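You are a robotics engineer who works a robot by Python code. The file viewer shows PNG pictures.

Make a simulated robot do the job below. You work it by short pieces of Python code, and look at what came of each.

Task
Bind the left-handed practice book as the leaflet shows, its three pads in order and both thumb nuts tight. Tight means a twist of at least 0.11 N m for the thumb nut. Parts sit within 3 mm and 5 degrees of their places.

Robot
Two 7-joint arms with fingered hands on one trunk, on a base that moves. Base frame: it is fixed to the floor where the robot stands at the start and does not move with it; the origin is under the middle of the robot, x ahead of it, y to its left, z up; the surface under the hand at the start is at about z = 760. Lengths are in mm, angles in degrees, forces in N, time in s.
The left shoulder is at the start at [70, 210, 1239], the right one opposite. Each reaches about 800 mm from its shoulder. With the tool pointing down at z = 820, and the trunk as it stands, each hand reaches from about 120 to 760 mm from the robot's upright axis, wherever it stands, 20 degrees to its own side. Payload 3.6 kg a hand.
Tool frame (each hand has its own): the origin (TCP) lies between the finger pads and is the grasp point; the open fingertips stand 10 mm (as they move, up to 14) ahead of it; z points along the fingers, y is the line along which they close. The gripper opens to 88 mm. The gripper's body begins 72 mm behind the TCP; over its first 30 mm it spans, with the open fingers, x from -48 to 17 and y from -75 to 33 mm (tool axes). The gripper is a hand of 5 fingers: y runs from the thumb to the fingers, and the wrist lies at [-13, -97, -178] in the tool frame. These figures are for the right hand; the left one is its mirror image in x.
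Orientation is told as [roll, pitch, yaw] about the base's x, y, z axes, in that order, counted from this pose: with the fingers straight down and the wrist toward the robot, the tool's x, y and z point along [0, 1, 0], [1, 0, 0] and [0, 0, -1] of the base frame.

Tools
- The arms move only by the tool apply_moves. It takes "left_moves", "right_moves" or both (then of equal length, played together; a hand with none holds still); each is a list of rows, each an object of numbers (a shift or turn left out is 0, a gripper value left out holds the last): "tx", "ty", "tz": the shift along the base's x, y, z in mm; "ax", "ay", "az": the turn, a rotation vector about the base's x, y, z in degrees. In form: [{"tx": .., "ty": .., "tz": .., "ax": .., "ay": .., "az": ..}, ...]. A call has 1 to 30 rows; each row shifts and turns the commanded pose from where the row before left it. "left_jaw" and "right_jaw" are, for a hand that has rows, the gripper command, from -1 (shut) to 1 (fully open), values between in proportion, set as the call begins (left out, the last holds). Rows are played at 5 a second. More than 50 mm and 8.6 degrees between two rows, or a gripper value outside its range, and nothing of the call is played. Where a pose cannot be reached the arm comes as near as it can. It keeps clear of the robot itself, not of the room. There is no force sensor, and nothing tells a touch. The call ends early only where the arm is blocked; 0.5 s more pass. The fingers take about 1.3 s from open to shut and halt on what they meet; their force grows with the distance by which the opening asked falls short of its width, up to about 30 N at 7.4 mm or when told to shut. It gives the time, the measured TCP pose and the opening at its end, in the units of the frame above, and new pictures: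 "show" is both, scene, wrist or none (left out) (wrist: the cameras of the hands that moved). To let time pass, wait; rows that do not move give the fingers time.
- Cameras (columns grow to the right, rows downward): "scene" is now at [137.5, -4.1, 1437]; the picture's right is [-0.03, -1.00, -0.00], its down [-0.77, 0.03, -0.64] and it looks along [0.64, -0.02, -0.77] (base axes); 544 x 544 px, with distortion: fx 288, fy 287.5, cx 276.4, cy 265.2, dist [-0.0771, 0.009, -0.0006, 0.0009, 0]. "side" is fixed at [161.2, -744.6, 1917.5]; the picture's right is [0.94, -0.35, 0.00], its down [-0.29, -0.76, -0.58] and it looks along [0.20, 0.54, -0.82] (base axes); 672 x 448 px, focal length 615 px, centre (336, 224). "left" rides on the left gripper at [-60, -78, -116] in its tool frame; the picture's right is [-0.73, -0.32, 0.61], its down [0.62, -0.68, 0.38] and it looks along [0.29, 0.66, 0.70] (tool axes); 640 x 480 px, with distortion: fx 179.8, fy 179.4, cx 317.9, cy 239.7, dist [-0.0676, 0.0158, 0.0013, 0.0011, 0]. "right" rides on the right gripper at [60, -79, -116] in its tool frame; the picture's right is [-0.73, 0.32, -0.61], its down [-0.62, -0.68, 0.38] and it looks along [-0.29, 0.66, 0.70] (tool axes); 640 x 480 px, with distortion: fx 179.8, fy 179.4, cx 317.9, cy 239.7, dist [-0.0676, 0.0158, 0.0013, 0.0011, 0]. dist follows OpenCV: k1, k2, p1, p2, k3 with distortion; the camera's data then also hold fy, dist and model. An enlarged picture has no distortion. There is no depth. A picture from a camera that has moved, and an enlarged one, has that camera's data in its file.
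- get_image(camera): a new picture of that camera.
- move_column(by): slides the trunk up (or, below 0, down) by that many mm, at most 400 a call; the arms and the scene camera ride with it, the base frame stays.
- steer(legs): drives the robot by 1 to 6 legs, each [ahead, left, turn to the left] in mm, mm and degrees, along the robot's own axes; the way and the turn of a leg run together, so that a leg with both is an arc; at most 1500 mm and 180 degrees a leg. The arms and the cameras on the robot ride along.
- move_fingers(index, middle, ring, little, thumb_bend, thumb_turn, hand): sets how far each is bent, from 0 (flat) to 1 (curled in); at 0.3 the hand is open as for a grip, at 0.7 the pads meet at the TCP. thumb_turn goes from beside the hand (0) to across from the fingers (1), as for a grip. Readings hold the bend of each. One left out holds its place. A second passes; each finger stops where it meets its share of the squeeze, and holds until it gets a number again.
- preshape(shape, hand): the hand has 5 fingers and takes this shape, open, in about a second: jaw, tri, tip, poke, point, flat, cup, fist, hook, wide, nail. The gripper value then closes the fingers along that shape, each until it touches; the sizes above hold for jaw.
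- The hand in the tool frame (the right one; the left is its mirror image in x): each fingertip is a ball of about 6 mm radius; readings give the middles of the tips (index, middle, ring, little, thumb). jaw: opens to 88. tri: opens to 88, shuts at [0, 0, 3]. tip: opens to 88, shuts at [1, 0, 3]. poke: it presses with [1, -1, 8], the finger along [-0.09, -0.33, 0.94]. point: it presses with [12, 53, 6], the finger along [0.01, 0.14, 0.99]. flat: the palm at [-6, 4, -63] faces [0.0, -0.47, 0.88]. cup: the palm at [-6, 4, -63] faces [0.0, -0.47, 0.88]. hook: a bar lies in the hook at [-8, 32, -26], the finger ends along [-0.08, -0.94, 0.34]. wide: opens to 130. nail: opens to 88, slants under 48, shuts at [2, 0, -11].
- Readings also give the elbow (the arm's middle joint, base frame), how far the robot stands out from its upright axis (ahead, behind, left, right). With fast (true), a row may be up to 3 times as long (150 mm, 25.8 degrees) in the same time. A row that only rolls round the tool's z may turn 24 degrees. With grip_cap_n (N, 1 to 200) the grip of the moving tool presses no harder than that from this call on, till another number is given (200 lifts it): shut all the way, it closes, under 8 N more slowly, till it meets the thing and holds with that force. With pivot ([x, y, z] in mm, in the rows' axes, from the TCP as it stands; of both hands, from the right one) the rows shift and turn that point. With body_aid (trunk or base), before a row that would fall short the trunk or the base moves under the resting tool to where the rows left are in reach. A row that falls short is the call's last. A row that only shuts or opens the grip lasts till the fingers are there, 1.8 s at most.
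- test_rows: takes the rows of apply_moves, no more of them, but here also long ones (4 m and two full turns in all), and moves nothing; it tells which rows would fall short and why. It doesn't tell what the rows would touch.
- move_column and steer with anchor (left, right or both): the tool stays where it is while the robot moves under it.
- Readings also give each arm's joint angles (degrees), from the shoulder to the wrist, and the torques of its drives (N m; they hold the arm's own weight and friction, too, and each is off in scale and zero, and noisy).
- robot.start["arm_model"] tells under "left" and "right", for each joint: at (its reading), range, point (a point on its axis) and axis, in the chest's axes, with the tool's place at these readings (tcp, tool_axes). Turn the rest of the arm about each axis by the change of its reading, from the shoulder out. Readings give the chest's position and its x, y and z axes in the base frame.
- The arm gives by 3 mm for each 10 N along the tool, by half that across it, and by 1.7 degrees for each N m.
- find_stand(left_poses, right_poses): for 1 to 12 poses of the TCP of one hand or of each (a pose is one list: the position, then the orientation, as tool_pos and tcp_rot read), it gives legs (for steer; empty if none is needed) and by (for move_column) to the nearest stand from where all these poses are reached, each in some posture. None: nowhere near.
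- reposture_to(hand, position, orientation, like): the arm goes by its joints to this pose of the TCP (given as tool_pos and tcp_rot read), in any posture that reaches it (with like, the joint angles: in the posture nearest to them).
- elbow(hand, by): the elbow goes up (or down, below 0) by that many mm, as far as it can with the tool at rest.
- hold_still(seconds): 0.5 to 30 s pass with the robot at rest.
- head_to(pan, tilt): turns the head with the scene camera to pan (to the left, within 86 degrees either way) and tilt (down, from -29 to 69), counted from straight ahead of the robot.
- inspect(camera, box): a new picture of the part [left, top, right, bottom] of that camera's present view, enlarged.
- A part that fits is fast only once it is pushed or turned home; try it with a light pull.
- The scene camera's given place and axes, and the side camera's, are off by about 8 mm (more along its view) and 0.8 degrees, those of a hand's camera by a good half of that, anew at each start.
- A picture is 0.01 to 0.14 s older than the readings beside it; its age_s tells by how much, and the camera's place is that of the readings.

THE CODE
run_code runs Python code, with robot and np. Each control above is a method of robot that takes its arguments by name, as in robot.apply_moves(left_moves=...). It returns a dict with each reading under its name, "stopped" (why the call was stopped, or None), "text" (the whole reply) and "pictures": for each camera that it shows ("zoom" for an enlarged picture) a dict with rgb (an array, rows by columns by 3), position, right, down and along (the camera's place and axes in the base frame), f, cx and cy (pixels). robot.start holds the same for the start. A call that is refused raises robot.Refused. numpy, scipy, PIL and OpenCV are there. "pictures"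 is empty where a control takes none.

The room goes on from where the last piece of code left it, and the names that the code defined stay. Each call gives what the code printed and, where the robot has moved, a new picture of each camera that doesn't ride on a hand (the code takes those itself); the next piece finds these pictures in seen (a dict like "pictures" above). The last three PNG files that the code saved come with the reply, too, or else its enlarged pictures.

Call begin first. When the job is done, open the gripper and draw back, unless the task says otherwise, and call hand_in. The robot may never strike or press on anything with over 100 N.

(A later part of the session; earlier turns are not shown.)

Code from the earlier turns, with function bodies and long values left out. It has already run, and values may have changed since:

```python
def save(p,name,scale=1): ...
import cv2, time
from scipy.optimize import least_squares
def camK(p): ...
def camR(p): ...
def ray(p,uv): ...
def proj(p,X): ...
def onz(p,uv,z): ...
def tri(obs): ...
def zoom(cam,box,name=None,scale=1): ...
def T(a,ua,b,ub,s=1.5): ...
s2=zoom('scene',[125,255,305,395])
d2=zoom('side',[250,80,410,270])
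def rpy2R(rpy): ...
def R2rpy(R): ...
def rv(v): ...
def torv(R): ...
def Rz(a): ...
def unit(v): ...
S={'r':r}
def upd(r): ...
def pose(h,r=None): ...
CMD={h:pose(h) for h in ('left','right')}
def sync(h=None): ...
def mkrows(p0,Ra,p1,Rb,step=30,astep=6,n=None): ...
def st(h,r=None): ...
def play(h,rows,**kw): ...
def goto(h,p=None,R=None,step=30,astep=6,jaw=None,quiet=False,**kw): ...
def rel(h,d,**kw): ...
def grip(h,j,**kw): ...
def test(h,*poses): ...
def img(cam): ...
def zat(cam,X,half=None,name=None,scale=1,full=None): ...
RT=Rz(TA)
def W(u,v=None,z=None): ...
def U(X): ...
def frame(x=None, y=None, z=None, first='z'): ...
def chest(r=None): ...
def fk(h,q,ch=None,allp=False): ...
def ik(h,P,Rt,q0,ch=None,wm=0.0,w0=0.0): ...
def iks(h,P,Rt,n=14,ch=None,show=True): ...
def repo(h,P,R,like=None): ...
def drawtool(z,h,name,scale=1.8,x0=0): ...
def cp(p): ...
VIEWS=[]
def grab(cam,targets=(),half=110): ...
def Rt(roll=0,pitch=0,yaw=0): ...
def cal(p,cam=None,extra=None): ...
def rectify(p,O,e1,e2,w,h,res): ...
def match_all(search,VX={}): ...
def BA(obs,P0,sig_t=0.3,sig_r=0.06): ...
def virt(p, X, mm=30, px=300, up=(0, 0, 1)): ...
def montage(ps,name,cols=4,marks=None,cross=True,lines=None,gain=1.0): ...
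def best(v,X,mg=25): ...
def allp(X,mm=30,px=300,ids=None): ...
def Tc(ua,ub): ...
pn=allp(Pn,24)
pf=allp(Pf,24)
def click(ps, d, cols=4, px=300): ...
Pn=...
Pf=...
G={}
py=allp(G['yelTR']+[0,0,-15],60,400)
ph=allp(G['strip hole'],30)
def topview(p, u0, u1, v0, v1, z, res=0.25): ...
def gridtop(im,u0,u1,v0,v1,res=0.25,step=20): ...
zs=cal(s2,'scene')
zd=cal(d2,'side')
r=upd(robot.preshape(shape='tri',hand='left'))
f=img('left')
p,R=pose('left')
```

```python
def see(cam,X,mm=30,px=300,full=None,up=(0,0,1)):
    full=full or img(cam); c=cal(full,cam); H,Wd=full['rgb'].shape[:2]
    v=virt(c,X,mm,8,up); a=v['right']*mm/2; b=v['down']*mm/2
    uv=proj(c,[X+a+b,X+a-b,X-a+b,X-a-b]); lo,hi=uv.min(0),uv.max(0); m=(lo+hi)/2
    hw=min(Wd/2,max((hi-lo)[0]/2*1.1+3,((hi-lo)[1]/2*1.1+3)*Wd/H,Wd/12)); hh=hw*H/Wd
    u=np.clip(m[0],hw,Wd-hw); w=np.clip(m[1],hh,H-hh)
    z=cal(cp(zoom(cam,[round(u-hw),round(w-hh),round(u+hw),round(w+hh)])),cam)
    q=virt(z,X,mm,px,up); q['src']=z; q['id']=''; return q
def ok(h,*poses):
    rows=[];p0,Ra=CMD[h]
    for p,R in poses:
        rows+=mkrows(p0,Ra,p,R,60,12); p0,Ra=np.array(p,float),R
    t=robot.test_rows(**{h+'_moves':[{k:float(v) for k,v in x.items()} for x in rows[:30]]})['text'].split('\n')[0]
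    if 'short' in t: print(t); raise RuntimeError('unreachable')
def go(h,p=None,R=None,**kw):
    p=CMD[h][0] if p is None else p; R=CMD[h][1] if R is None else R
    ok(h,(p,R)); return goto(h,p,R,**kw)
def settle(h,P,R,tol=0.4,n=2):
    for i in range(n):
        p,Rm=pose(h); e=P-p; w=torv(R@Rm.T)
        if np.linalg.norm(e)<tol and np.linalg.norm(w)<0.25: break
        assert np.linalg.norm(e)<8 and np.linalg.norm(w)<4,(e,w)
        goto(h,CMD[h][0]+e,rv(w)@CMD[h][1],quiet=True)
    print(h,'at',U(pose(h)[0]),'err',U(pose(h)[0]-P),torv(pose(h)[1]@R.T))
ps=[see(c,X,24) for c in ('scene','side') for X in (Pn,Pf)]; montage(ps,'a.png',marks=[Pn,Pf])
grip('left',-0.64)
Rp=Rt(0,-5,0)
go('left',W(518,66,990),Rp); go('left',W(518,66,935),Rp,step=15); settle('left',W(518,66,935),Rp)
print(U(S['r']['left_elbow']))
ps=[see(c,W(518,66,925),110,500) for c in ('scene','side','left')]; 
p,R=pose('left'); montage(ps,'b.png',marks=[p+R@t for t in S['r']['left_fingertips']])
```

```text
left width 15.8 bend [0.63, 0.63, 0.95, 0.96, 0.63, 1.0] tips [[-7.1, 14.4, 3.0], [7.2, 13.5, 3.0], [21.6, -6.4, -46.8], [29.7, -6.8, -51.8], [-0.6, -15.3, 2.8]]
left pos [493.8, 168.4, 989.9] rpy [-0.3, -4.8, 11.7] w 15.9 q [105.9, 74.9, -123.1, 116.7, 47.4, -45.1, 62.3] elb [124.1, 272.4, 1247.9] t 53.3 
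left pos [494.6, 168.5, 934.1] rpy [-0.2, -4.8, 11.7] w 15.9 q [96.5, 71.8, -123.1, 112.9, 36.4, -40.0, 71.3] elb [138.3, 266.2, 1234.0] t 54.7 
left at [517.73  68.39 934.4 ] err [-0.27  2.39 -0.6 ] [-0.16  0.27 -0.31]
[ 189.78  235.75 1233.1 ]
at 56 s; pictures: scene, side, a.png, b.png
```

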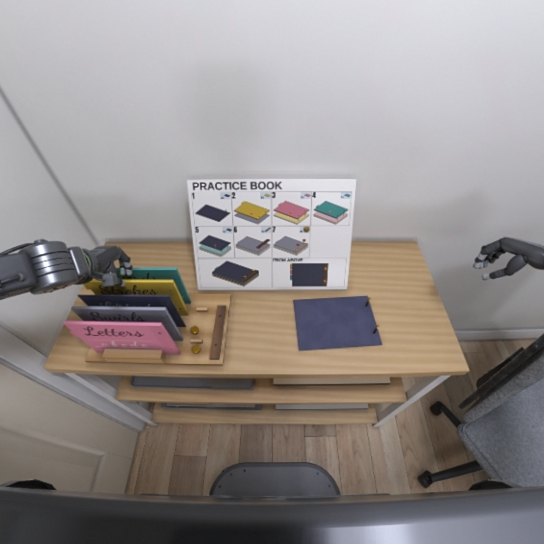

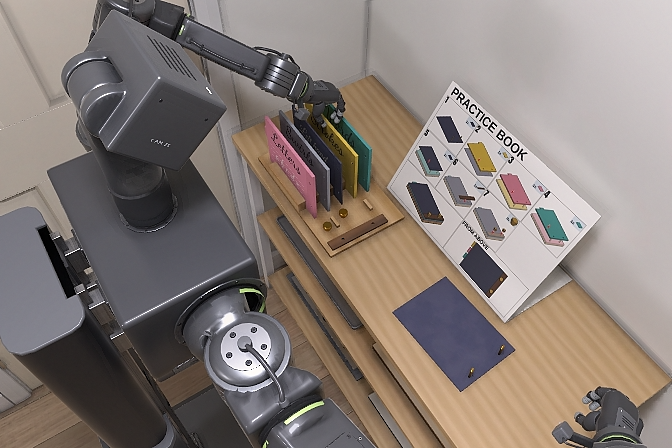

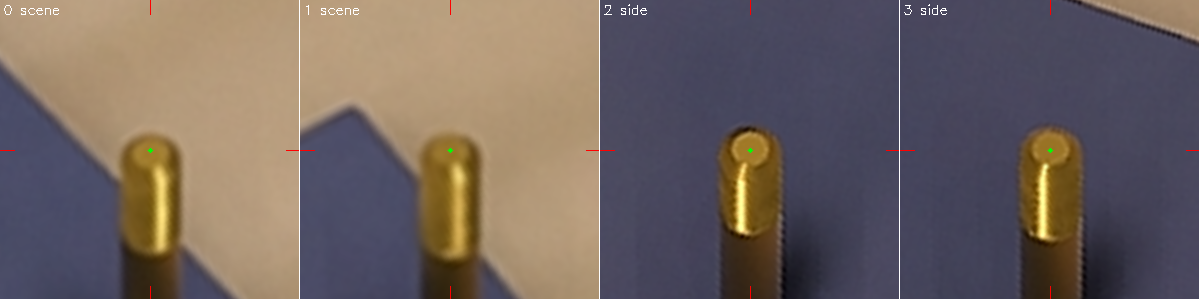

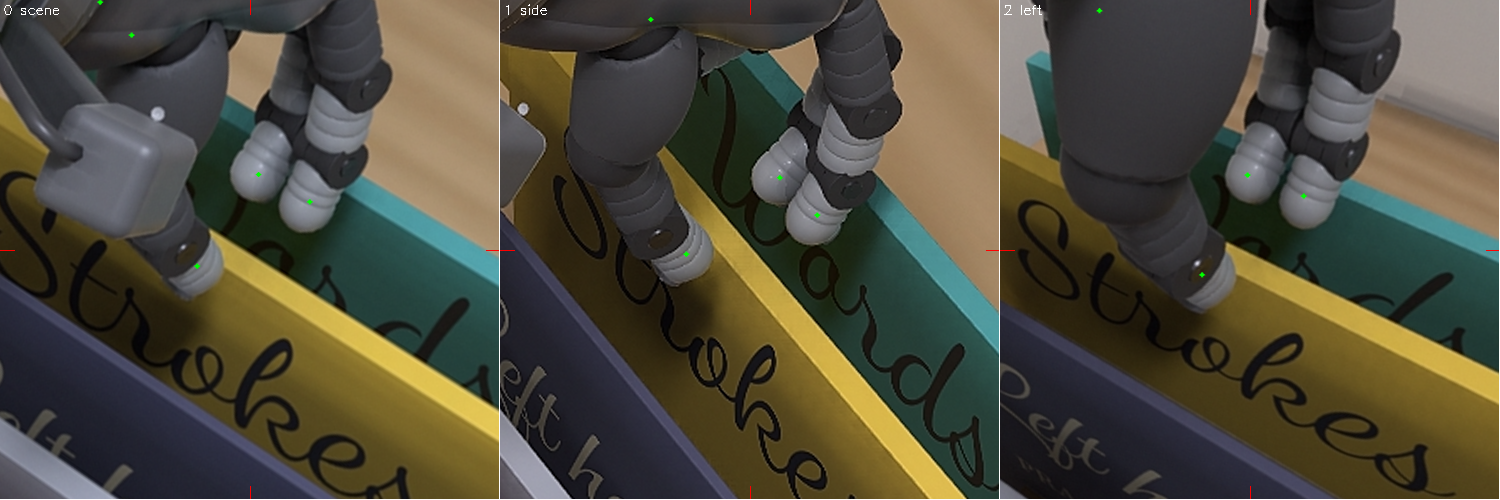

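```python
def rep(h,tag=''):
    p,R=pose(h); print(tag,'meas',U(p),'cmd',U(CMD[h][0]),'d',U(p-CMD[h][0]),'rot',U(torv(R@CMD[h][1].T)),'q',S['r'][h+'_joint angles'],S['r']['time'])
rep('left'); upd(robot.hold_still(seconds=1)); rep('left','hold')
for d in [(0,0,0),(0,-1,0),(0,-1,0),(0,-1,0),(0,1,0),(0,1,0),(1,0,0),(-1,0,0),(0,0,1),(0,0,-1)]:
    rel('left',W(d),quiet=True); rep('left',str(d))
```

```text
meas [517.73  68.39 934.4 ] cmd [517.34  67.79 935.  ] d [ 0.38  0.6  -0.6 ] rot [ 0.   0.2 -0.1] q [96.6, 72.2, -123.2, 112.8, 36.9, -39.4, 70.2] 56.0
hold meas [517.8   68.28 934.4 ] cmd [517.34  67.79 935.  ] d [ 0.46  0.49 -0.6 ] rot [ 0.   0.2 -0.2] q [96.6, 72.2, -123.2, 112.8, 36.8, -39.4, 70.3] 57.0
(0, 0, 0) meas [517.8   68.28 934.4 ] cmd [517.34  67.79 935.  ] d [ 0.46  0.49 -0.6 ] rot [ 0.   0.2 -0.2] q [96.6, 72.2, -123.2, 112.8, 36.8, -39.4, 70.3] 57.2
(0, -1, 0) meas [517.8   68.28 934.4 ] cmd [517.34  66.79 935.  ] d [ 0.46  1.49 -0.6 ] rot [ 0.   0.2 -0.2] q [96.6, 72.2, -123.2, 112.8, 36.8, -39.4, 70.3] 57.5
(0, -1, 0) meas [517.97  65.59 932.4 ] cmd [517.34  65.79 935.  ] d [ 0.62 -0.2  -2.6 ] rot [ 0.1   0.2  -0.09] q [96.4, 72.0, -123.1, 112.8, 36.6, -39.5, 70.6] 58.0
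(0, -1, 0) meas [517.82  64.39 934.1 ] cmd [517.34  64.79 935.  ] d [ 0.48 -0.4  -0.9 ] rot [ 0.   0.1 -0.1] q [96.4, 71.9, -123.0, 113.0, 36.5, -39.8, 70.8] 58.5
(0, 1, 0) meas [517.82  64.39 934.1 ] cmd [517.34  65.79 935.  ] d [ 0.48 -1.4  -0.9 ] rot [ 0.   0.1 -0.1] q [96.4, 71.9, -123.0, 113.0, 36.5, -39.7, 70.8] 58.9
(0, 1, 0) meas [518.15  65.96 934.3 ] cmd [517.34  66.79 935.  ] d [ 0.8  -0.83 -0.7 ] rot [ 0.   0.2 -0.1] q [96.4, 72.1, -123.0, 112.8, 36.8, -39.5, 70.3] 59.5
(1, 0, 0) meas [516.95  66.1  934.2 ] cmd [518.34  66.79 935.  ] d [-1.39 -0.69 -0.8 ] rot [ 0.   0.1 -0.1] q [96.3, 71.9, -123.0, 112.6, 36.8, -39.4, 70.4] 60.0
(-1, 0, 0) meas [517.65  65.04 934.  ] cmd [517.34  66.79 935.  ] d [ 0.31 -1.75 -1.  ] rot [ 0.   0.1 -0.1] q [96.3, 72.0, -123.0, 112.8, 36.7, -39.6, 70.5] 60.5
(0, 0, 1) meas [517.54  65.47 934.4 ] cmd [517.34  66.79 936.  ] d [ 0.19 -1.32 -1.6 ] rot [ 0.   0.2 -0.1] q [96.4, 72.1, -123.0, 112.8, 36.9, -39.6, 70.3] 60.8
(0, 0, -1) meas [518.4  65.7 934.9] cmd [517.34  66.79 935.  ] d [ 1.06 -1.09 -0.1 ] rot [ 0.   0.2 -0.1] q [96.4, 72.1, -123.0, 112.8, 36.9, -39.5, 70.2] 61.1
at 61 s; pictures: scene, side
```

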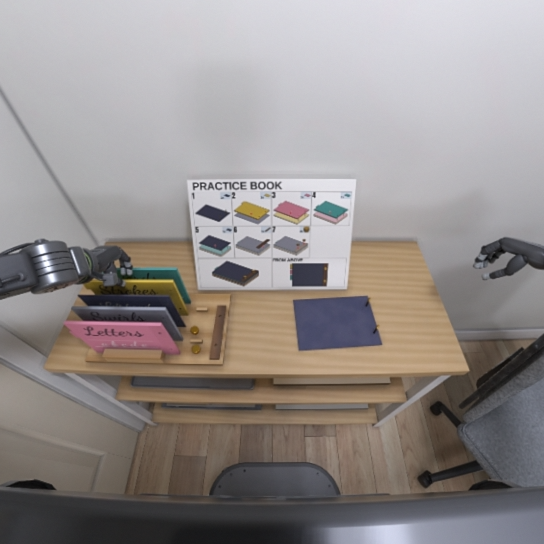

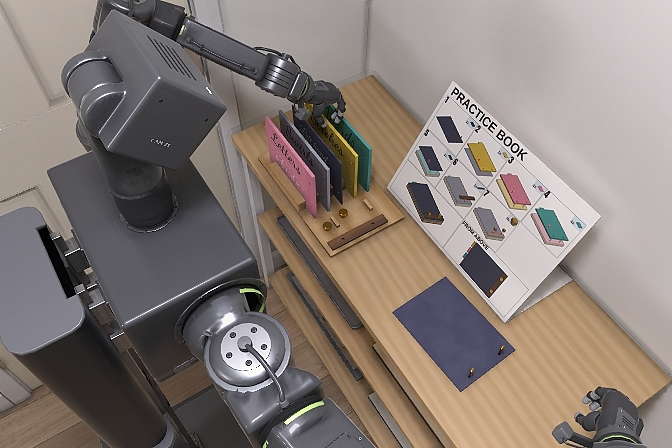

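```python
go('left',W(518,66.5,911.5),Rp,step=6); rep('left')
ps=[see(c,W(518,66,920),90,450) for c in ('scene','side','left')]
grip('left',-1); rep('left')
ps+=[see(c,W(518,66,920),90,450) for c in ('scene','side','left')]
montage(ps,'a.png',cols=3)
```

```text
left pos [493.9, 168.7, 911.5] rpy [-0.1, -5.2, 11.6] w 15.9 q [91.5, 70.6, -122.0, 110.8, 30.7, -38.0, 75.7] elb [147.6, 265.7, 1224.7] t 62.7 
 meas [517.73  65.94 911.5 ] cmd [518.   66.5 911.5] d [-0.27 -0.56 -0.  ] rot [-0.1  -0.2  -0.01] q [91.5, 70.6, -122.0, 110.8, 30.7, -38.0, 75.7] 62.7
left width 2.2 bend [0.69, 0.7, 0.98, 0.99, 0.69, 1.0] tips [[-6.8, 6.6, 3.1], [7.0, 7.1, 3.8], [20.7, -6.8, -50.1], [29.8, -6.1, -55.0], [-0.2, -6.4, 2.2]]
 meas [517.85  66.02 910.9 ] cmd [518.   66.5 911.5] d [-0.15 -0.48 -0.6 ] rot [-0.1  -0.2  -0.01] q [91.4, 70.6, -122.0, 110.8, 30.6, -38.0, 75.8] 64.1
at 64 s; pictures: scene, side, a.png
```

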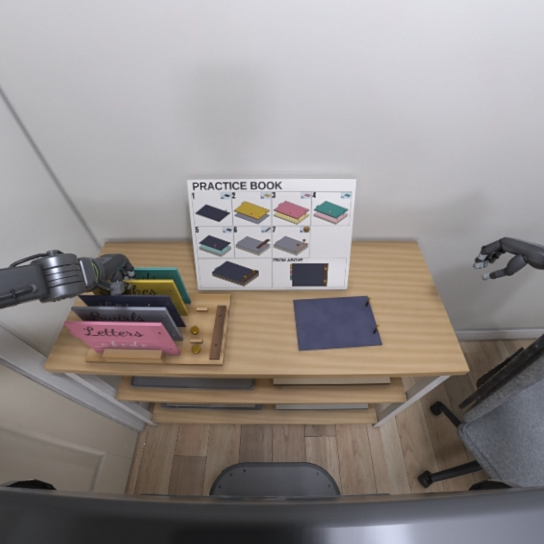

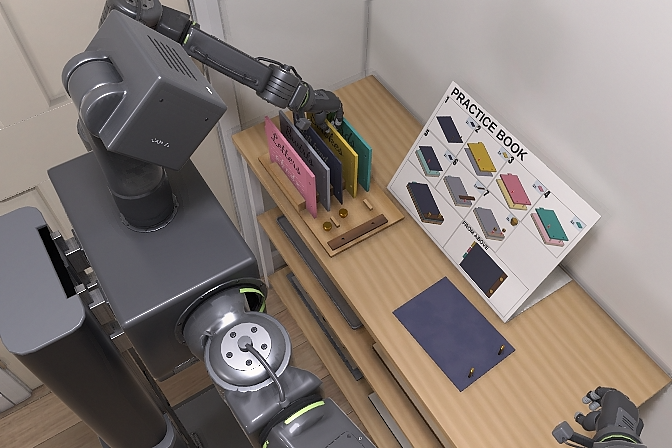

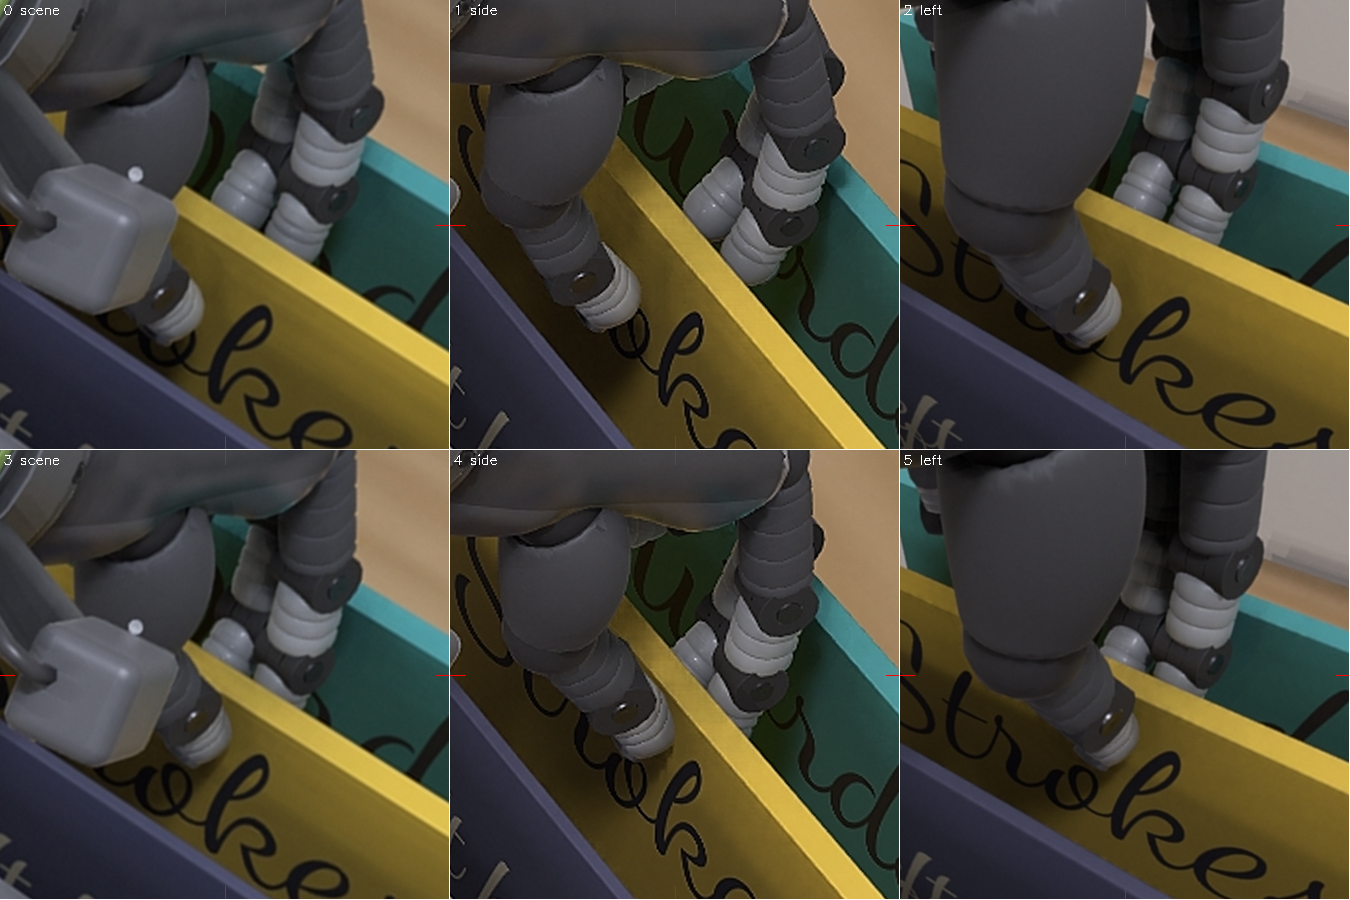

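```python
go('left',W(518,66.5,950),step=6); print(S['r']['left_fingertips'])
ps=[see(c,W(518,66,900),280,500) for c in ('scene','side')]
go('left',W(518,66.5,1090),step=15); print(S['r']['left_fingertips'])
ps+=[see(c,W(518,66,1020),280,500) for c in ('scene','side')]
montage(ps,'a.png',cols=2)
```

```text
left pos [494.1, 167.6, 947.6] rpy [-0.1, -5.2, 11.6] w 2.1 q [96.8, 73.2, -120.8, 114.1, 38.8, -41.5, 68.4] elb [135.8, 265.6, 1232.5] t 65.9 
[[-6.8, 6.6, 3.1], [7.0, 7.1, 3.8], [20.5, -4.6, -54.8], [31.1, -4.2, -59.4], [-0.2, -6.4, 2.2]]
left pos [494.5, 170.2, 1089.0] rpy [-0.1, -5.2, 11.6] w 2.2 q [109.7, 77.9, -109.0, 118.5, 63.0, -57.4, 49.6] elb [109.8, 270.3, 1266.6] t 68.5 
[[-6.8, 6.6, 3.1], [7.0, 7.1, 3.8], [20.5, -4.6, -54.8], [31.1, -4.2, -59.4], [-0.2, -6.4, 2.2]]
at 69 s; pictures: scene, side, a.png
```

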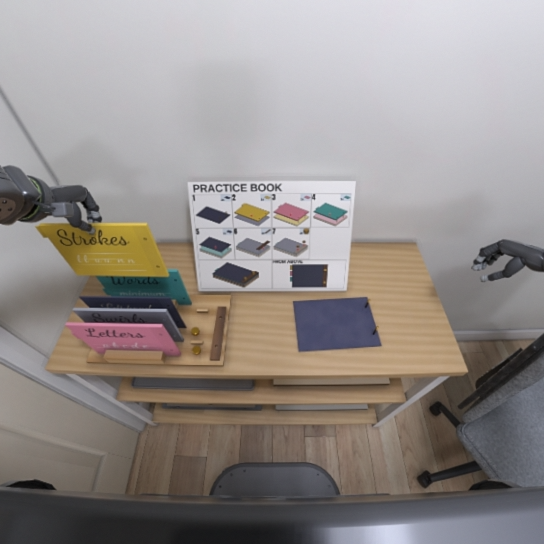

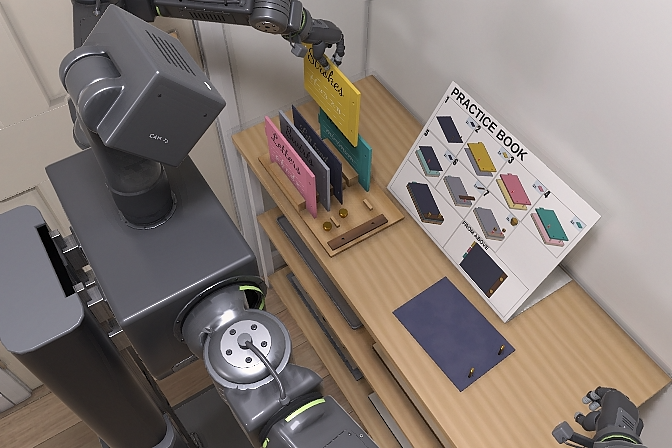

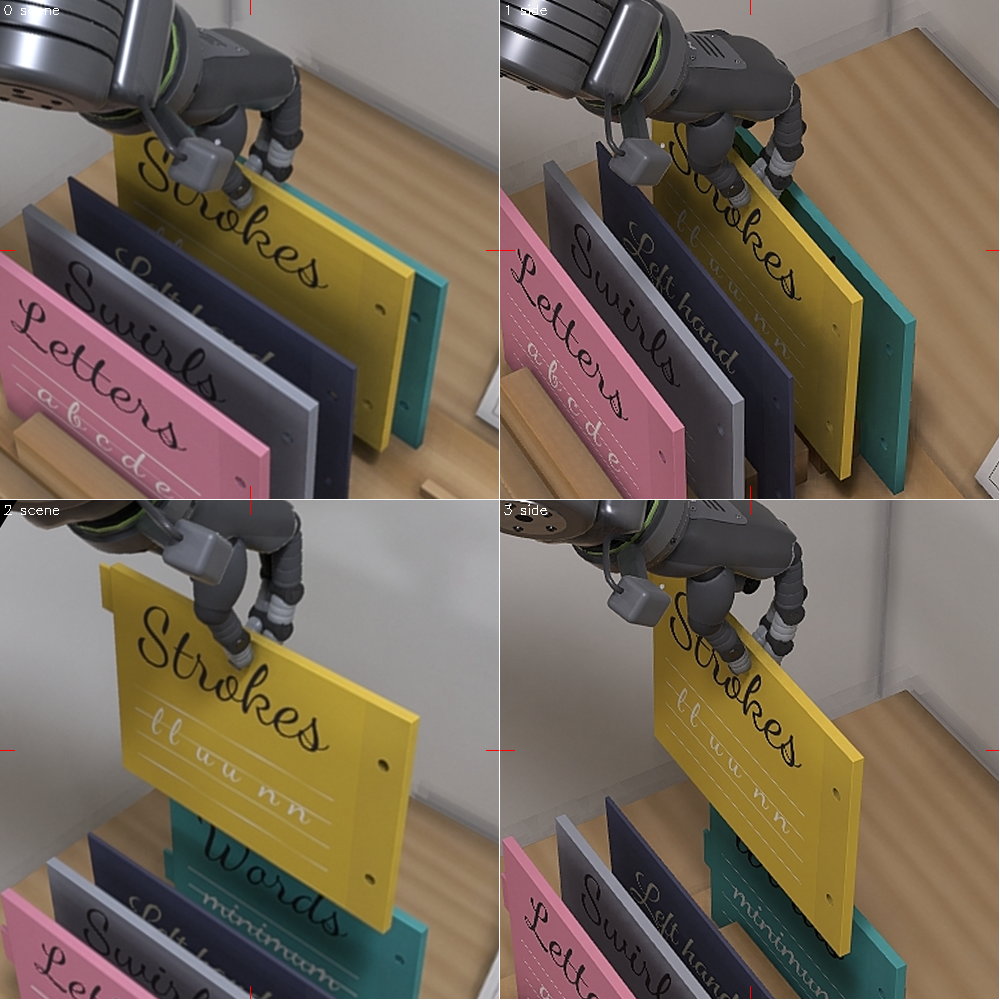

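```python
from scipy.ndimage import map_coordinates, gaussian_filter
def box_edges(hx,hy,hz,holes=((93,40),(93,-40)),hr=3.5,ds=4):
    E=[]  # (point, tangent, n1, n2)
    h=np.array([hx,hy,hz]); I=np.eye(3)
    for ax in range(3):
        a,b=[k for k in range(3) if k!=ax]
        n=max(1,int(2*h[ax]/ds))
        for sa in(-1,1):
            for sb in(-1,1):
                for t in (np.arange(n)+.5)/n*2-1: E.append((I[ax]*t*h[ax]+I[a]*sa*h[a]+I[b]*sb*h[b],I[ax],I[a]*sa,I[b]*sb))
    for c in holes:
        for s in(-1,1):
            for t in np.arange(16)*np.pi/8: E.append((np.array([c[0]+hr*np.cos(t),c[1]+hr*np.sin(t),s*hz]),np.array([-np.sin(t),np.cos(t),0]),I[2]*s,I[2]*s))
    return [np.array(x) for x in zip(*E)]
def pin(p,X):
    Xc=(X-p['position'])@camR(p); return Xc[:,:2]/Xc[:,2:]*p['f']+[p['cx'],p['cy']]
def fit_edges(B,views,M,ranges=(6,4,3,2,1.5,1,1),free=None,verbose=True):
    c,R=B; c=c.copy()
    ims=[gaussian_filter(np.sqrt(v['rgb'].astype(float)/255),(0.8,0.8,0)) for v in views]
    for rg in ranges:
        rows=[]
        for v,im in zip(views,ims):
            X=M[0]@R.T+c; d=v['position']-X; d/=np.linalg.norm(d,axis=1)[:,None]
            vis=((M[2]@R.T*d).sum(1)>0.05)|((M[3]@R.T*d).sum(1)>0.05); idx=np.where(vis)[0]
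            uv=pin(v,X[idx]); tg=pin(v,X[idx]+M[1][idx]@R.T)-uv; tg/=np.linalg.norm(tg,axis=1)[:,None]; nr=np.c_[-tg[:,1],tg[:,0]]
            sc=v['f']/((X[idx]-v['position'])@v['along']); ss=np.linspace(-1,1,int(rg*12)+13)*(rg+.5)
            pp=uv[:,None]+nr[:,None]*(ss[None]*sc[:,None])[...,None]
            H,Wd=im.shape[:2]; ins=(pp[...,0].min(1)>2)&(pp[...,0].max(1)<Wd-3)&(pp[...,1].min(1)>2)&(pp[...,1].max(1)<H-3)&(sc>0)
            pr=np.stack([sum(map_coordinates(im[...,k],[pp[...,1]+o*tg[:,1:2],pp[...,0]+o*tg[:,0:1]],order=1) for o in(-1.5,0,1.5)) for k in range(3)],-1)/3
            ins&=pr.sum(-1).min(1)>0.02
            g=np.linalg.norm(np.gradient(pr,ss[1]-ss[0],axis=1),axis=-1)
            pk=(g[:,1:-1]>g[:,:-2])&(g[:,1:-1]>=g[:,2:])&(g[:,1:-1]>0.03)
            sco=pk*np.sqrt(np.minimum(g[:,1:-1],0.25))*np.exp(-.5*(ss[1:-1]/(rg*.7))**2); j=sco.argmax(1)+1; good=ins&(sco.max(1)>0)
            i=np.where(good)[0]; j=j[i]; den=g[i,j-1]-2*g[i,j]+g[i,j+1]; off=ss[j]+.5*(g[i,j-1]-g[i,j+1])/np.minimum(den,-1e-9)*(ss[1]-ss[0])
            rows.append((v,idx[i],uv[i]+nr[i]*(off*sc[i])[:,None],nr[i],sc[i]))
        Fm=np.eye(6) if free is None else np.array(free,float).T
        def f(x):
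            x=Fm@x; R2=rv(x[3:])@R
            return np.concatenate([((pin(v,M[0][i]@R2.T+c+x[:3])-tp)*nr).sum(1)/sc for v,i,tp,nr,sc in rows if len(i)]+[x*0.02])
        s=least_squares(f,np.zeros(Fm.shape[1]),loss='cauchy',f_scale=max(.25,rg/5)); x=Fm@s.x; c=c+x[:3]; R=rv(x[3:])@R
    e=f(s.x*0+s.x)[:-6] if False else s.fun[:-6]
    if verbose: print('fit n',len(e),'inl %.2f'%(np.abs(e)<.4).mean(),'med %.2f'%np.median(np.abs(e)),'centre',U(c),'bx',U(R[:,0]).round(3),'by',U(R[:,1]).round(3))
    return c,R
def wire(B,hx=105,hy=74,hz=3.5,holes=((93,40),(93,-40))):
    c,R=B; L=[np.array([[-hx,-hy,s],[hx,-hy,s],[hx,hy,s],[-hx,hy,s],[-hx,-hy,s]])@R.T+c for s in(hz,-hz)]
    t=np.linspace(0,2*np.pi,24)
    return L+[np.c_[a+3.5*np.cos(t),b+3.5*np.sin(t),t*0+hz]@R.T+c for a,b in holes]
MP=box_edges(105,74,3.5); MC=box_edges(105,74,1.5)
def inhand(h,B): p,R=pose(h); return R.T@(B[0]-p),R.T@B[1]
def fromhand(h,H,pr=None): p,R=pr or pose(h); return p+R@H[0],R@H[1]
RB_hang=RT@np.array([[0,-1,0],[0,0,1],[-1,0,0.]]).T
B=(W(518.6,66,918.3-74+178),RB_hang); HL=inhand('left',B)
go('left',W(490,-150,1090),Rp,step=25); go('left',W(490,-320,1070),Rp,step=25)
B=fromhand('left',HL)
vs=[see(c,B[0],270,800) for c in ('scene','side')]
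B=fit_edges(B,vs,MP); HL=inhand('left',B); print(HL[0])
montage(vs,'a.png',lines=wire(B))
```

```text
left pos [511.1, -48.9, 1089.7] rpy [-0.1, -5.3, 11.8] w 2.2 q [115.3, 42.1, -114.0, 128.1, 56.7, -71.7, 94.4] elb [266.3, 192.1, 1333.7] t 71.0 
left pos [546.8, -216.6, 1068.9] rpy [0.1, -4.9, 11.7] w 2.1 q [116.4, 6.2, -115.1, 108.7, 65.3, -71.0, 110.3] elb [357.5, 29.3, 1366.0] t 73.0 
fit n 516 inl 0.86 med 0.15 centre [ 490.87 -319.45 1001.59] bx [-0.02 -1.   -0.02] by [ 0.01 -0.02  1.  ]
[ 2.56 -6.95 66.97]
at 73 s; pictures: scene, side, a.png
```

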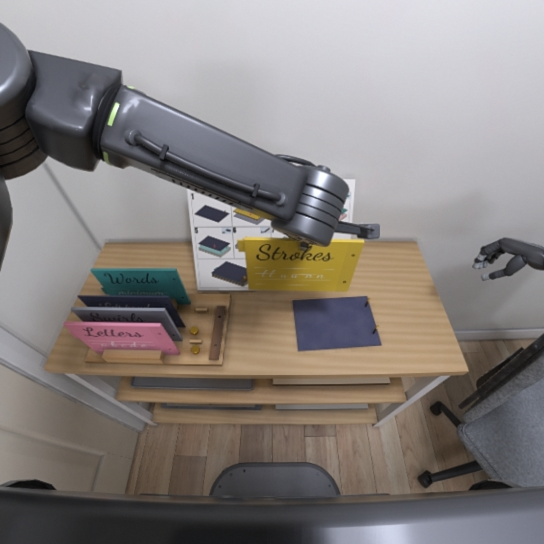

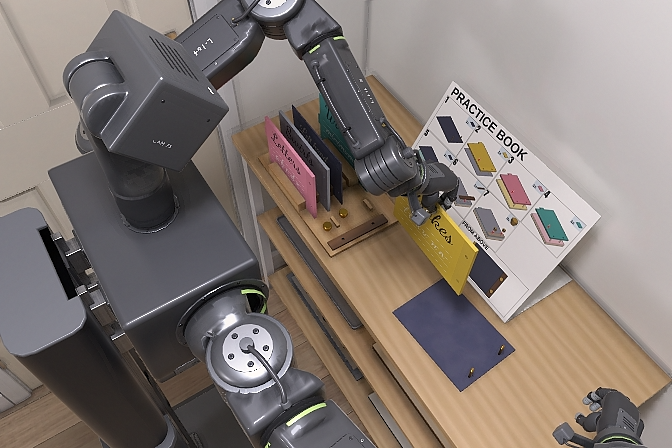

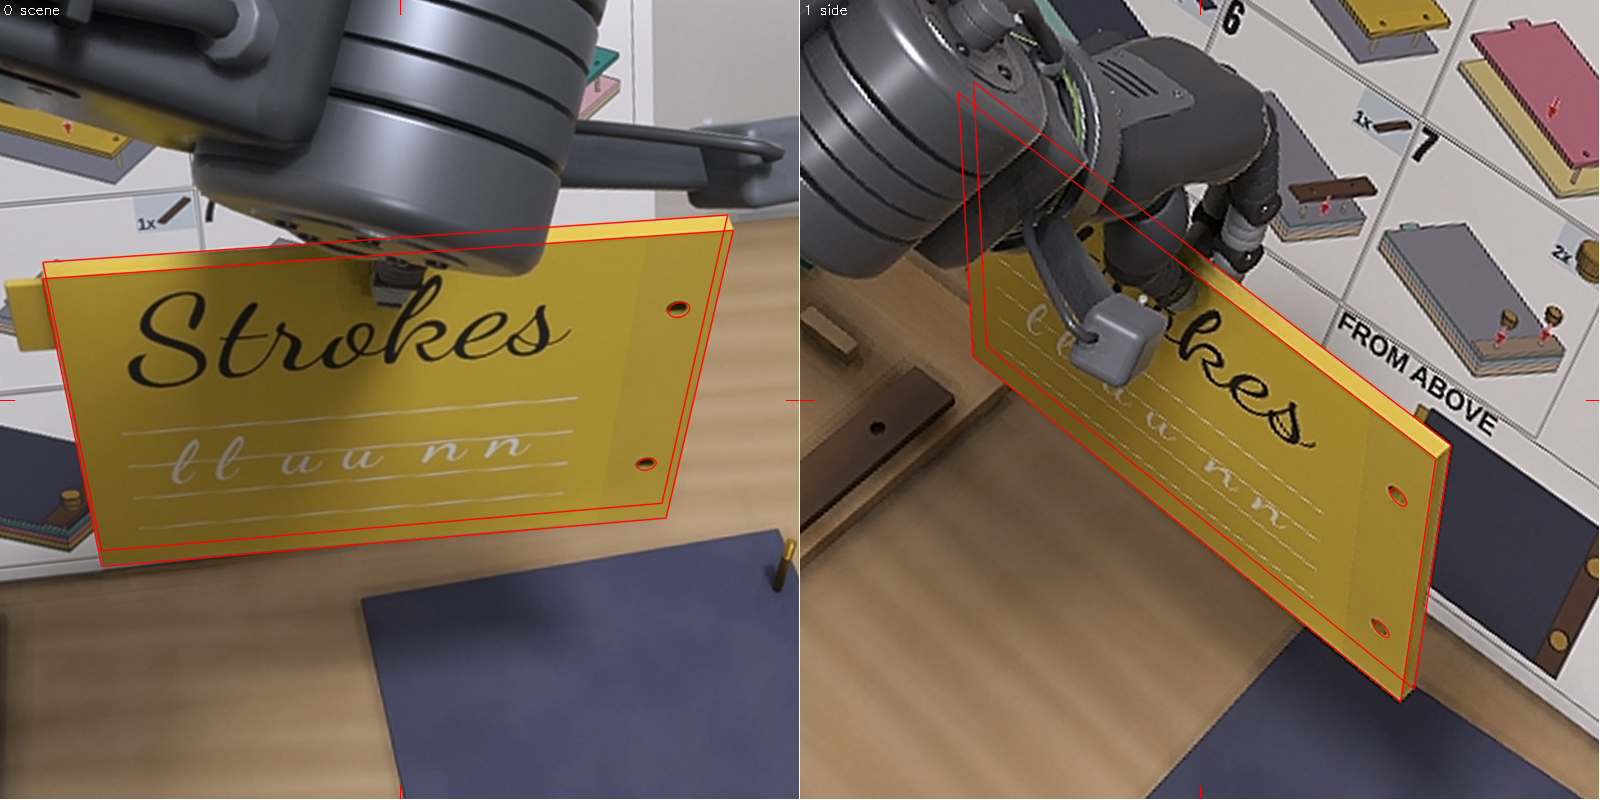

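```python
def Rgrasp(B,depth,by=0,out=0):
    c,R=B; bx,byv,bz=R.T
    return c+bx*(105-depth+out)+byv*by, np.array([byv,-bz,-bx]).T
def Lgrasp(B,depth,by=0,out=0):
    c,R=B; bx,byv,bz=R.T
    return c-bx*(105-depth+out)+byv*by, np.array([-byv,-bz,bx]).T
print('R grasp'); iks('right',*Rgrasp(B,52))
print('R pre'); iks('right',*Rgrasp(B,52,out=220))
print('L grasp'); iks('left',*Lgrasp(B,50))
print('L pre'); iks('left',*Lgrasp(B,50,out=95))
ang=np.degrees(np.arctan2(*(U(Pf-Pn)[[1,0]])))
RB_flat=RT@Rz(ang)@np.array([[0,-1,0],[1,0,0],[0,0,1.]]).T
def Bplace(zu,tilt,t=7,du=0,dv=0,roll=0):
    # underside hole midpoint at height zu over the posts; tilt>0: hole end lower
    R=RB_flat@rv([0,tilt,0])@rv([roll,0,0]); m=(Pn+Pf)/2; m=np.array([m[0],m[1],zu])+RB_flat@[dv,du,0]
    return m-R@[93,0,-t/2],R
Bp=Bplace(800,5); print(U(Bp[0]),U(Bp[1][:,0])); iks('left',*Lgrasp(Bp,50));
```

```text
R grasp
  q [  1.  30. -11. 105. 109. -36.  15.] margin 39 elbow [ 106. -619.  969.] wrist [ 389. -548.  986.]
  q [  54.   62.  -93.  105. -119.  -29.  -88.] margin 39 elbow [ 212. -727. 1135.] wrist [ 389. -548.  986.]
  q [ 41.  61. -77. 105.  48.  23. 101.] margin 39 elbow [ 193. -726. 1111.] wrist [ 389. -548.  986.]
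  q [  -1.   21.   -3.  105.  -80.   44. -162.] margin 10 elbow [ 100. -582.  951.] wrist [ 389. -548.  986.]
R pre
  q [ 40.  74. -76.  79.  23.  57. 136.] margin 24 elbow [ 151. -759. 1157.] wrist [ 385. -768.  981.]
  q [  59.   74. -101.   79. -148.  -59.  -50.] margin 16 elbow [ 166. -759. 1176.] wrist [ 385. -768.  981.]
  q [  1.  42.   8.  79. 133. -66.  -1.] margin 15 elbow [ 107. -680. 1013.] wrist [ 385. -768.  981.]
  q [   6.   27.   25.   79.  -69.   80. -172.] margin 0 elbow [ 131. -622.  975.] wrist [ 385. -768.  982.]
L grasp
  q [ 34.  43. -65. 106.  63.   5.  75.] margin 38 elbow [ 217.  140. 1044.] wrist [398. -84. 995.]
  q [ 11.  26. -31. 106.  88. -22.  32.] margin 38 elbow [152.  71. 967.] wrist [398. -85. 995.]
  q [  37.   44.  -69.  106. -105.   -7. -114.] margin 38 elbow [ 225.  143. 1054.] wrist [398. -84. 995.]
  q [  15.   31.  -37.  106.  -88.   16. -147.] margin 25 elbow [165.  91. 981.] wrist [398. -84. 995.]
L pre
  q [ 46.  59. -81. 105.  47.  20. 102.] margin 39 elbow [ 209.  197. 1116.] wrist [400.  10. 997.]
  q [  3.  26. -11. 105. 101. -40.  20.] margin 39 elbow [118.  80. 963.] wrist [400.  10. 997.]
  q [  58.   59.  -96.  105. -119.  -26.  -88.] margin 39 elbow [ 226.  197. 1140.] wrist [400.  10. 997.]
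  q [   3.   24.   -9.  105.  -82.   42. -159.] margin 13 elbow [117.  70. 958.] wrist [400.  10. 997.]
[ 501.67 -423.78  811.59] [ 0.06 -0.99 -0.09]
  q [ 48.  16. -82.  67. -85.  36. -59.] margin 39 elbow [ 300.    5. 1038.] wrist [ 476. -201.  929.]
  q [ 41.  14. -70.  67.  86. -43. 121.] margin 37 elbow [ 281.   -2. 1016.] wrist [ 476. -201.  928.]
at 73 s; pictures: none, as the robot has not moved
```

```python
r=upd(robot.head_to(pan=-45,tilt=45)); c1=cal(cp(r['pictures']['scene']),'scene'); save(c1,'a.png',1.5)
r=upd(robot.head_to(pan=0,tilt=50))
save(np.hstack([VIEWS[11]['rgb'],VIEWS[12]['rgb']]),'b.png',1.5)
save(img('right'),'c.png',1.5)
```

```text
at 76 s; pictures: scene, side, a.png, b.png, c.png
```

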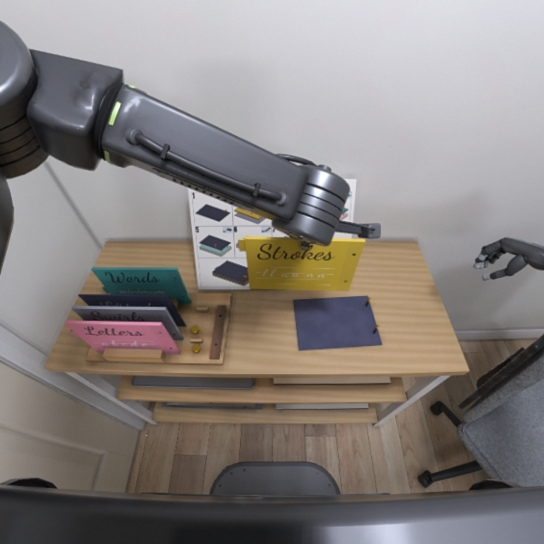

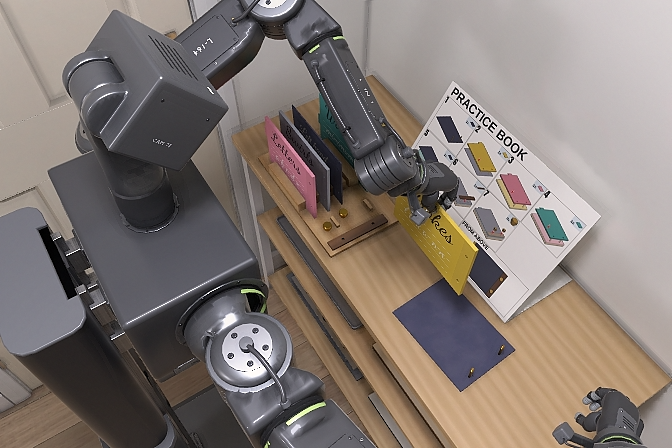

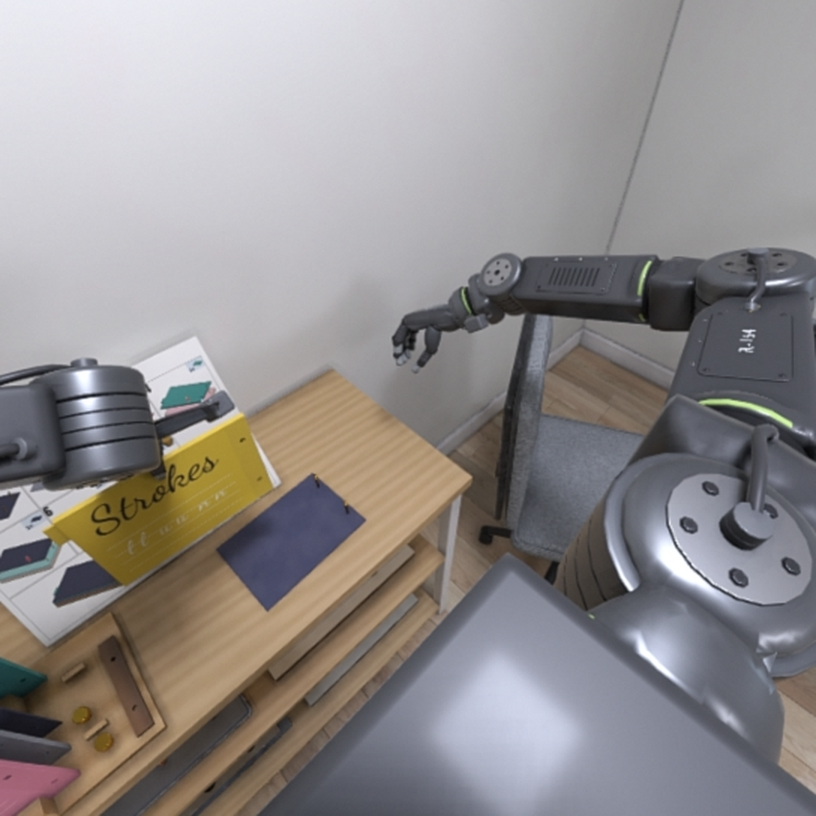

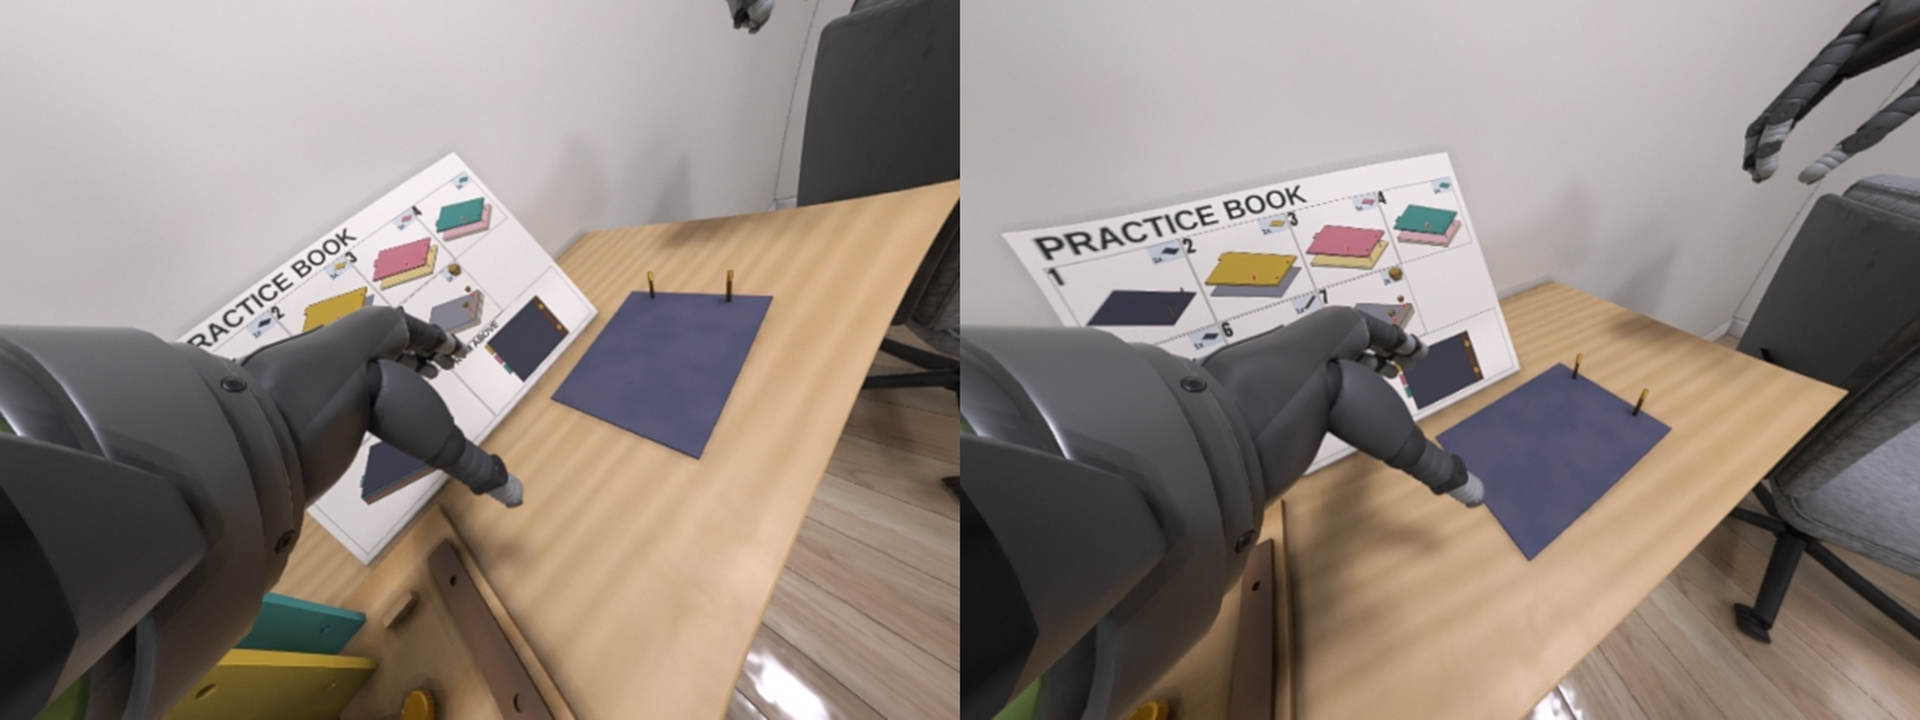

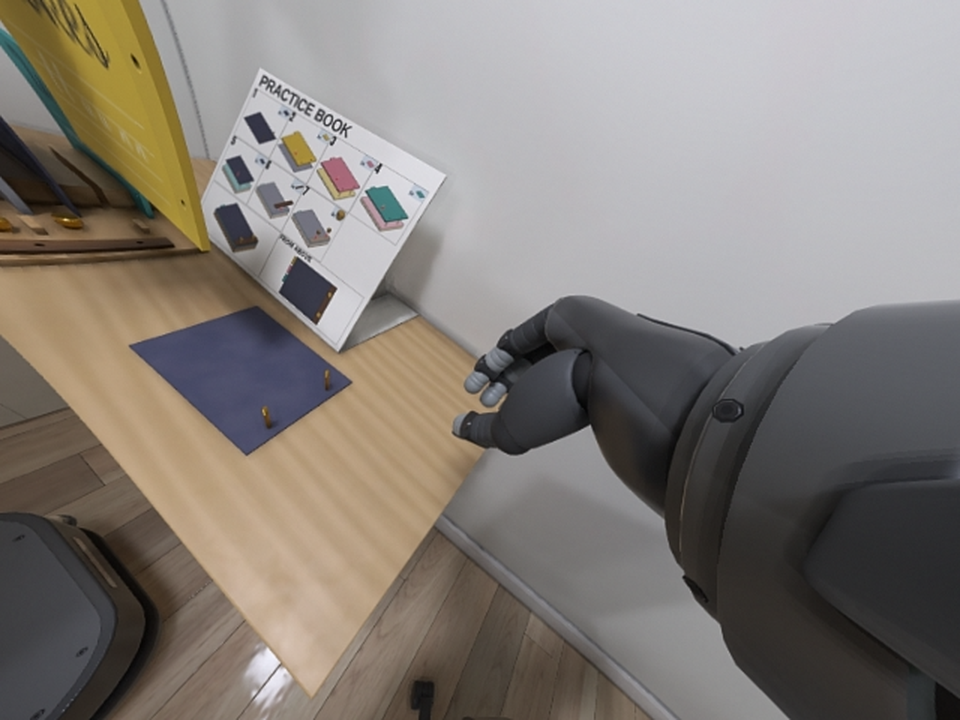

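```python
a=cal(VIEWS[11]); b=cal(VIEWS[12])
X,e=tri([(a,(822/1.5,25/1.5)),(b,((1822-960)/1.5,196/1.5))]); print('far top',U(X),e)
for uv in [(540,375),(535,385),(530,330),(505,500)]:
    print(uv,[U(onz(c1,np.array(uv)/1.5,z)).round(0) for z in (850,950)])
print(U(onz(c1,np.array((515,535))/1.5,470)))
print([U(onz(b,np.array((955,215))/1.5,z)).round(0) for z in (850,900,950)], U(b['position']))
```

```text
far top [  532.48 -1030.45   895.1 ] [0.94 0.94]
(540, 375) [array([ 390., -966.,  850.]), array([ 343., -858.,  950.])]
(535, 385) [array([ 381., -934.,  850.]), array([ 335., -831.,  950.])]
(530, 330) [array([  492., -1080.,   850.]), array([ 427., -953.,  950.])]
(505, 500) [array([ 265., -681.,  850.]), array([ 239., -622.,  950.])]
[ 288.28 -846.16  470.  ]
[array([  454., -1116.,   850.]), array([ 434., -869.,  900.]), array([ 413., -622.,  950.])] [ 383.14 -262.27 1022.77]
at 76 s; pictures: none, as the robot has not moved
```

```python
def simrepo(h,P,R,like):
    q1,e,mg=ik(h,P,R,np.array(like,float),w0=0.05); q0=np.array(S['r'][h+'_joint angles'])
    print('target q',q1.round(0),'err %.1f'%e)
    for s in (0,.2,.4,.6,.8,1):
        p,Rr,pts,ax=fk(h,q0+(q1-q0)*s,allp=True); print('  tcp',U(p).round(0),'wrist',U(pts[5]).round(0),'elb',U(pts[3]).round(0))
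    return q1
Pw,Rw=Rgrasp(B,52,by=30,out=200)
q=simrepo('right',Pw,Rw,[1,42,8,79,133,-66,-1])
q2=simrepo('right',Pw,Rw,[40,74,-76,79,23,57,136])
```

```text
target q [ -1.  44.   9.  87. 132. -60.   4.] err 0.0
  tcp [ 493. -699.  981.] wrist [ 392. -801. 1125.] elb [ 119. -777. 1228.]
  tcp [ 526. -612. 1007.] wrist [ 444. -746. 1136.] elb [ 162. -766. 1212.]
  tcp [ 537. -532. 1025.] wrist [ 474. -697. 1126.] elb [ 190. -750. 1172.]
  tcp [ 533. -491. 1041.] wrist [ 478. -677. 1101.] elb [ 191. -731. 1117.]
  tcp [ 519. -505. 1046.] wrist [ 453. -696. 1062.] elb [ 160. -709. 1061.]
  tcp [ 486. -573. 1027.] wrist [ 386. -748. 1012.] elb [ 100. -686. 1018.]
target q [ 42.  78. -75.  87.  23.  51. 137.] err 0.0
  tcp [ 493. -699.  981.] wrist [ 392. -801. 1125.] elb [ 119. -777. 1228.]
  tcp [ 531. -734.  966.] wrist [ 397. -790. 1107.] elb [ 128. -775. 1222.]
  tcp [ 568. -737.  982.] wrist [ 399. -779. 1086.] elb [ 135. -773. 1214.]
  tcp [ 582. -698. 1012.] wrist [ 398. -768. 1063.] elb [ 141. -771. 1202.]
  tcp [ 554. -633. 1031.] wrist [ 394. -758. 1038.] elb [ 143. -768. 1188.]
  tcp [ 486. -573. 1027.] wrist [ 386. -748. 1012.] elb [ 142. -766. 1173.]
at 76 s; pictures: none, as the robot has not moved
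```

```python
Pw,Rw=Rgrasp(B,52,by=40,out=240)
q=simrepo('right',Pw,Rw,[1,42,8,79,133,-66,-1])
repo('right',Pw,Rw,q)
grip('right',-0.1)
go('right',*Rgrasp(B,52,out=85),step=25); rep('right')
B=fromhand('left',HL)
vs=[see(c,B[0],270,700) for c in ('scene','side')]+[see('right',B[0]+B[1][:,0]*50,230,700)]
B=fit_edges(B,vs,MP); HL=inhand('left',B); print(HL[0]); print('in right',inhand('right',B))
montage(vs,'a.png',lines=wire(B))
```

```text
target q [  1.  46.  11.  81. 135. -66.   4.] err 0.0
  tcp [ 493. -699.  981.] wrist [ 392. -801. 1125.] elb [ 119. -777. 1228.]
  tcp [ 528. -624. 1013.] wrist [ 443. -756. 1142.] elb [ 160. -767. 1214.]
  tcp [ 541. -555. 1035.] wrist [ 474. -718. 1136.] elb [ 186. -752. 1177.]
  tcp [ 539. -523. 1052.] wrist [ 480. -707. 1114.] elb [ 189. -735. 1126.]
  tcp [ 525. -543. 1055.] wrist [ 454. -733. 1074.] elb [ 162. -717. 1073.]
  tcp [ 485. -613. 1036.] wrist [ 385. -789. 1021.] elb [ 107. -697. 1030.]
right pos [599.7, -502.5, 1036.1] rpy [91.3, 0.5, 10.3] w 11.7 q [-0.3, 47.7, 9.8, 81.4, 137.3, -64.5, 1.9] elb [239.9, -667.6, 1037.5] t 79.2 
right width 37.7 bend [0.52, 0.52, 0.52, 0.52, 0.53, 1.0] tips [[5.6, 25.0, 2.7], [-9.4, 26.0, 2.8], [-23.5, 25.7, -0.1], [-34.6, 26.7, -10.5], [0.2, -27.0, 2.7]]
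right pos [570.8, -350.0, 999.0] rpy [91.3, 0.4, 10.4] w 37.8 q [-2.5, 36.3, -2.4, 99.2, 123.7, -44.4, 5.3] elb [221.8, -621.4, 991.6] t 82.1 
 meas [ 488.76 -457.63  999.  ] cmd [ 488.09 -457.39  998.87] d [ 0.67 -0.24  0.13] rot [ 0.16 -0.36 -0.06] q [-2.5, 36.3, -2.4, 99.2, 123.7, -44.4, 5.3] 82.1
fit n 669 inl 0.70 med 0.26 centre [ 491.77 -320.56 1002.16] bx [-0.07 -1.   -0.01] by [-0.02 -0.01  1.  ]
[ 1.39 -6.2  66.26]
in right (array([  0.05,   0.12, 137.14]), array([[ 0.02,  1.  , -0.03],
       [-0.05, -0.03, -1.  ],
       [-1.  ,  0.02,  0.05]]))
at 82 s; pictures: scene, side
```

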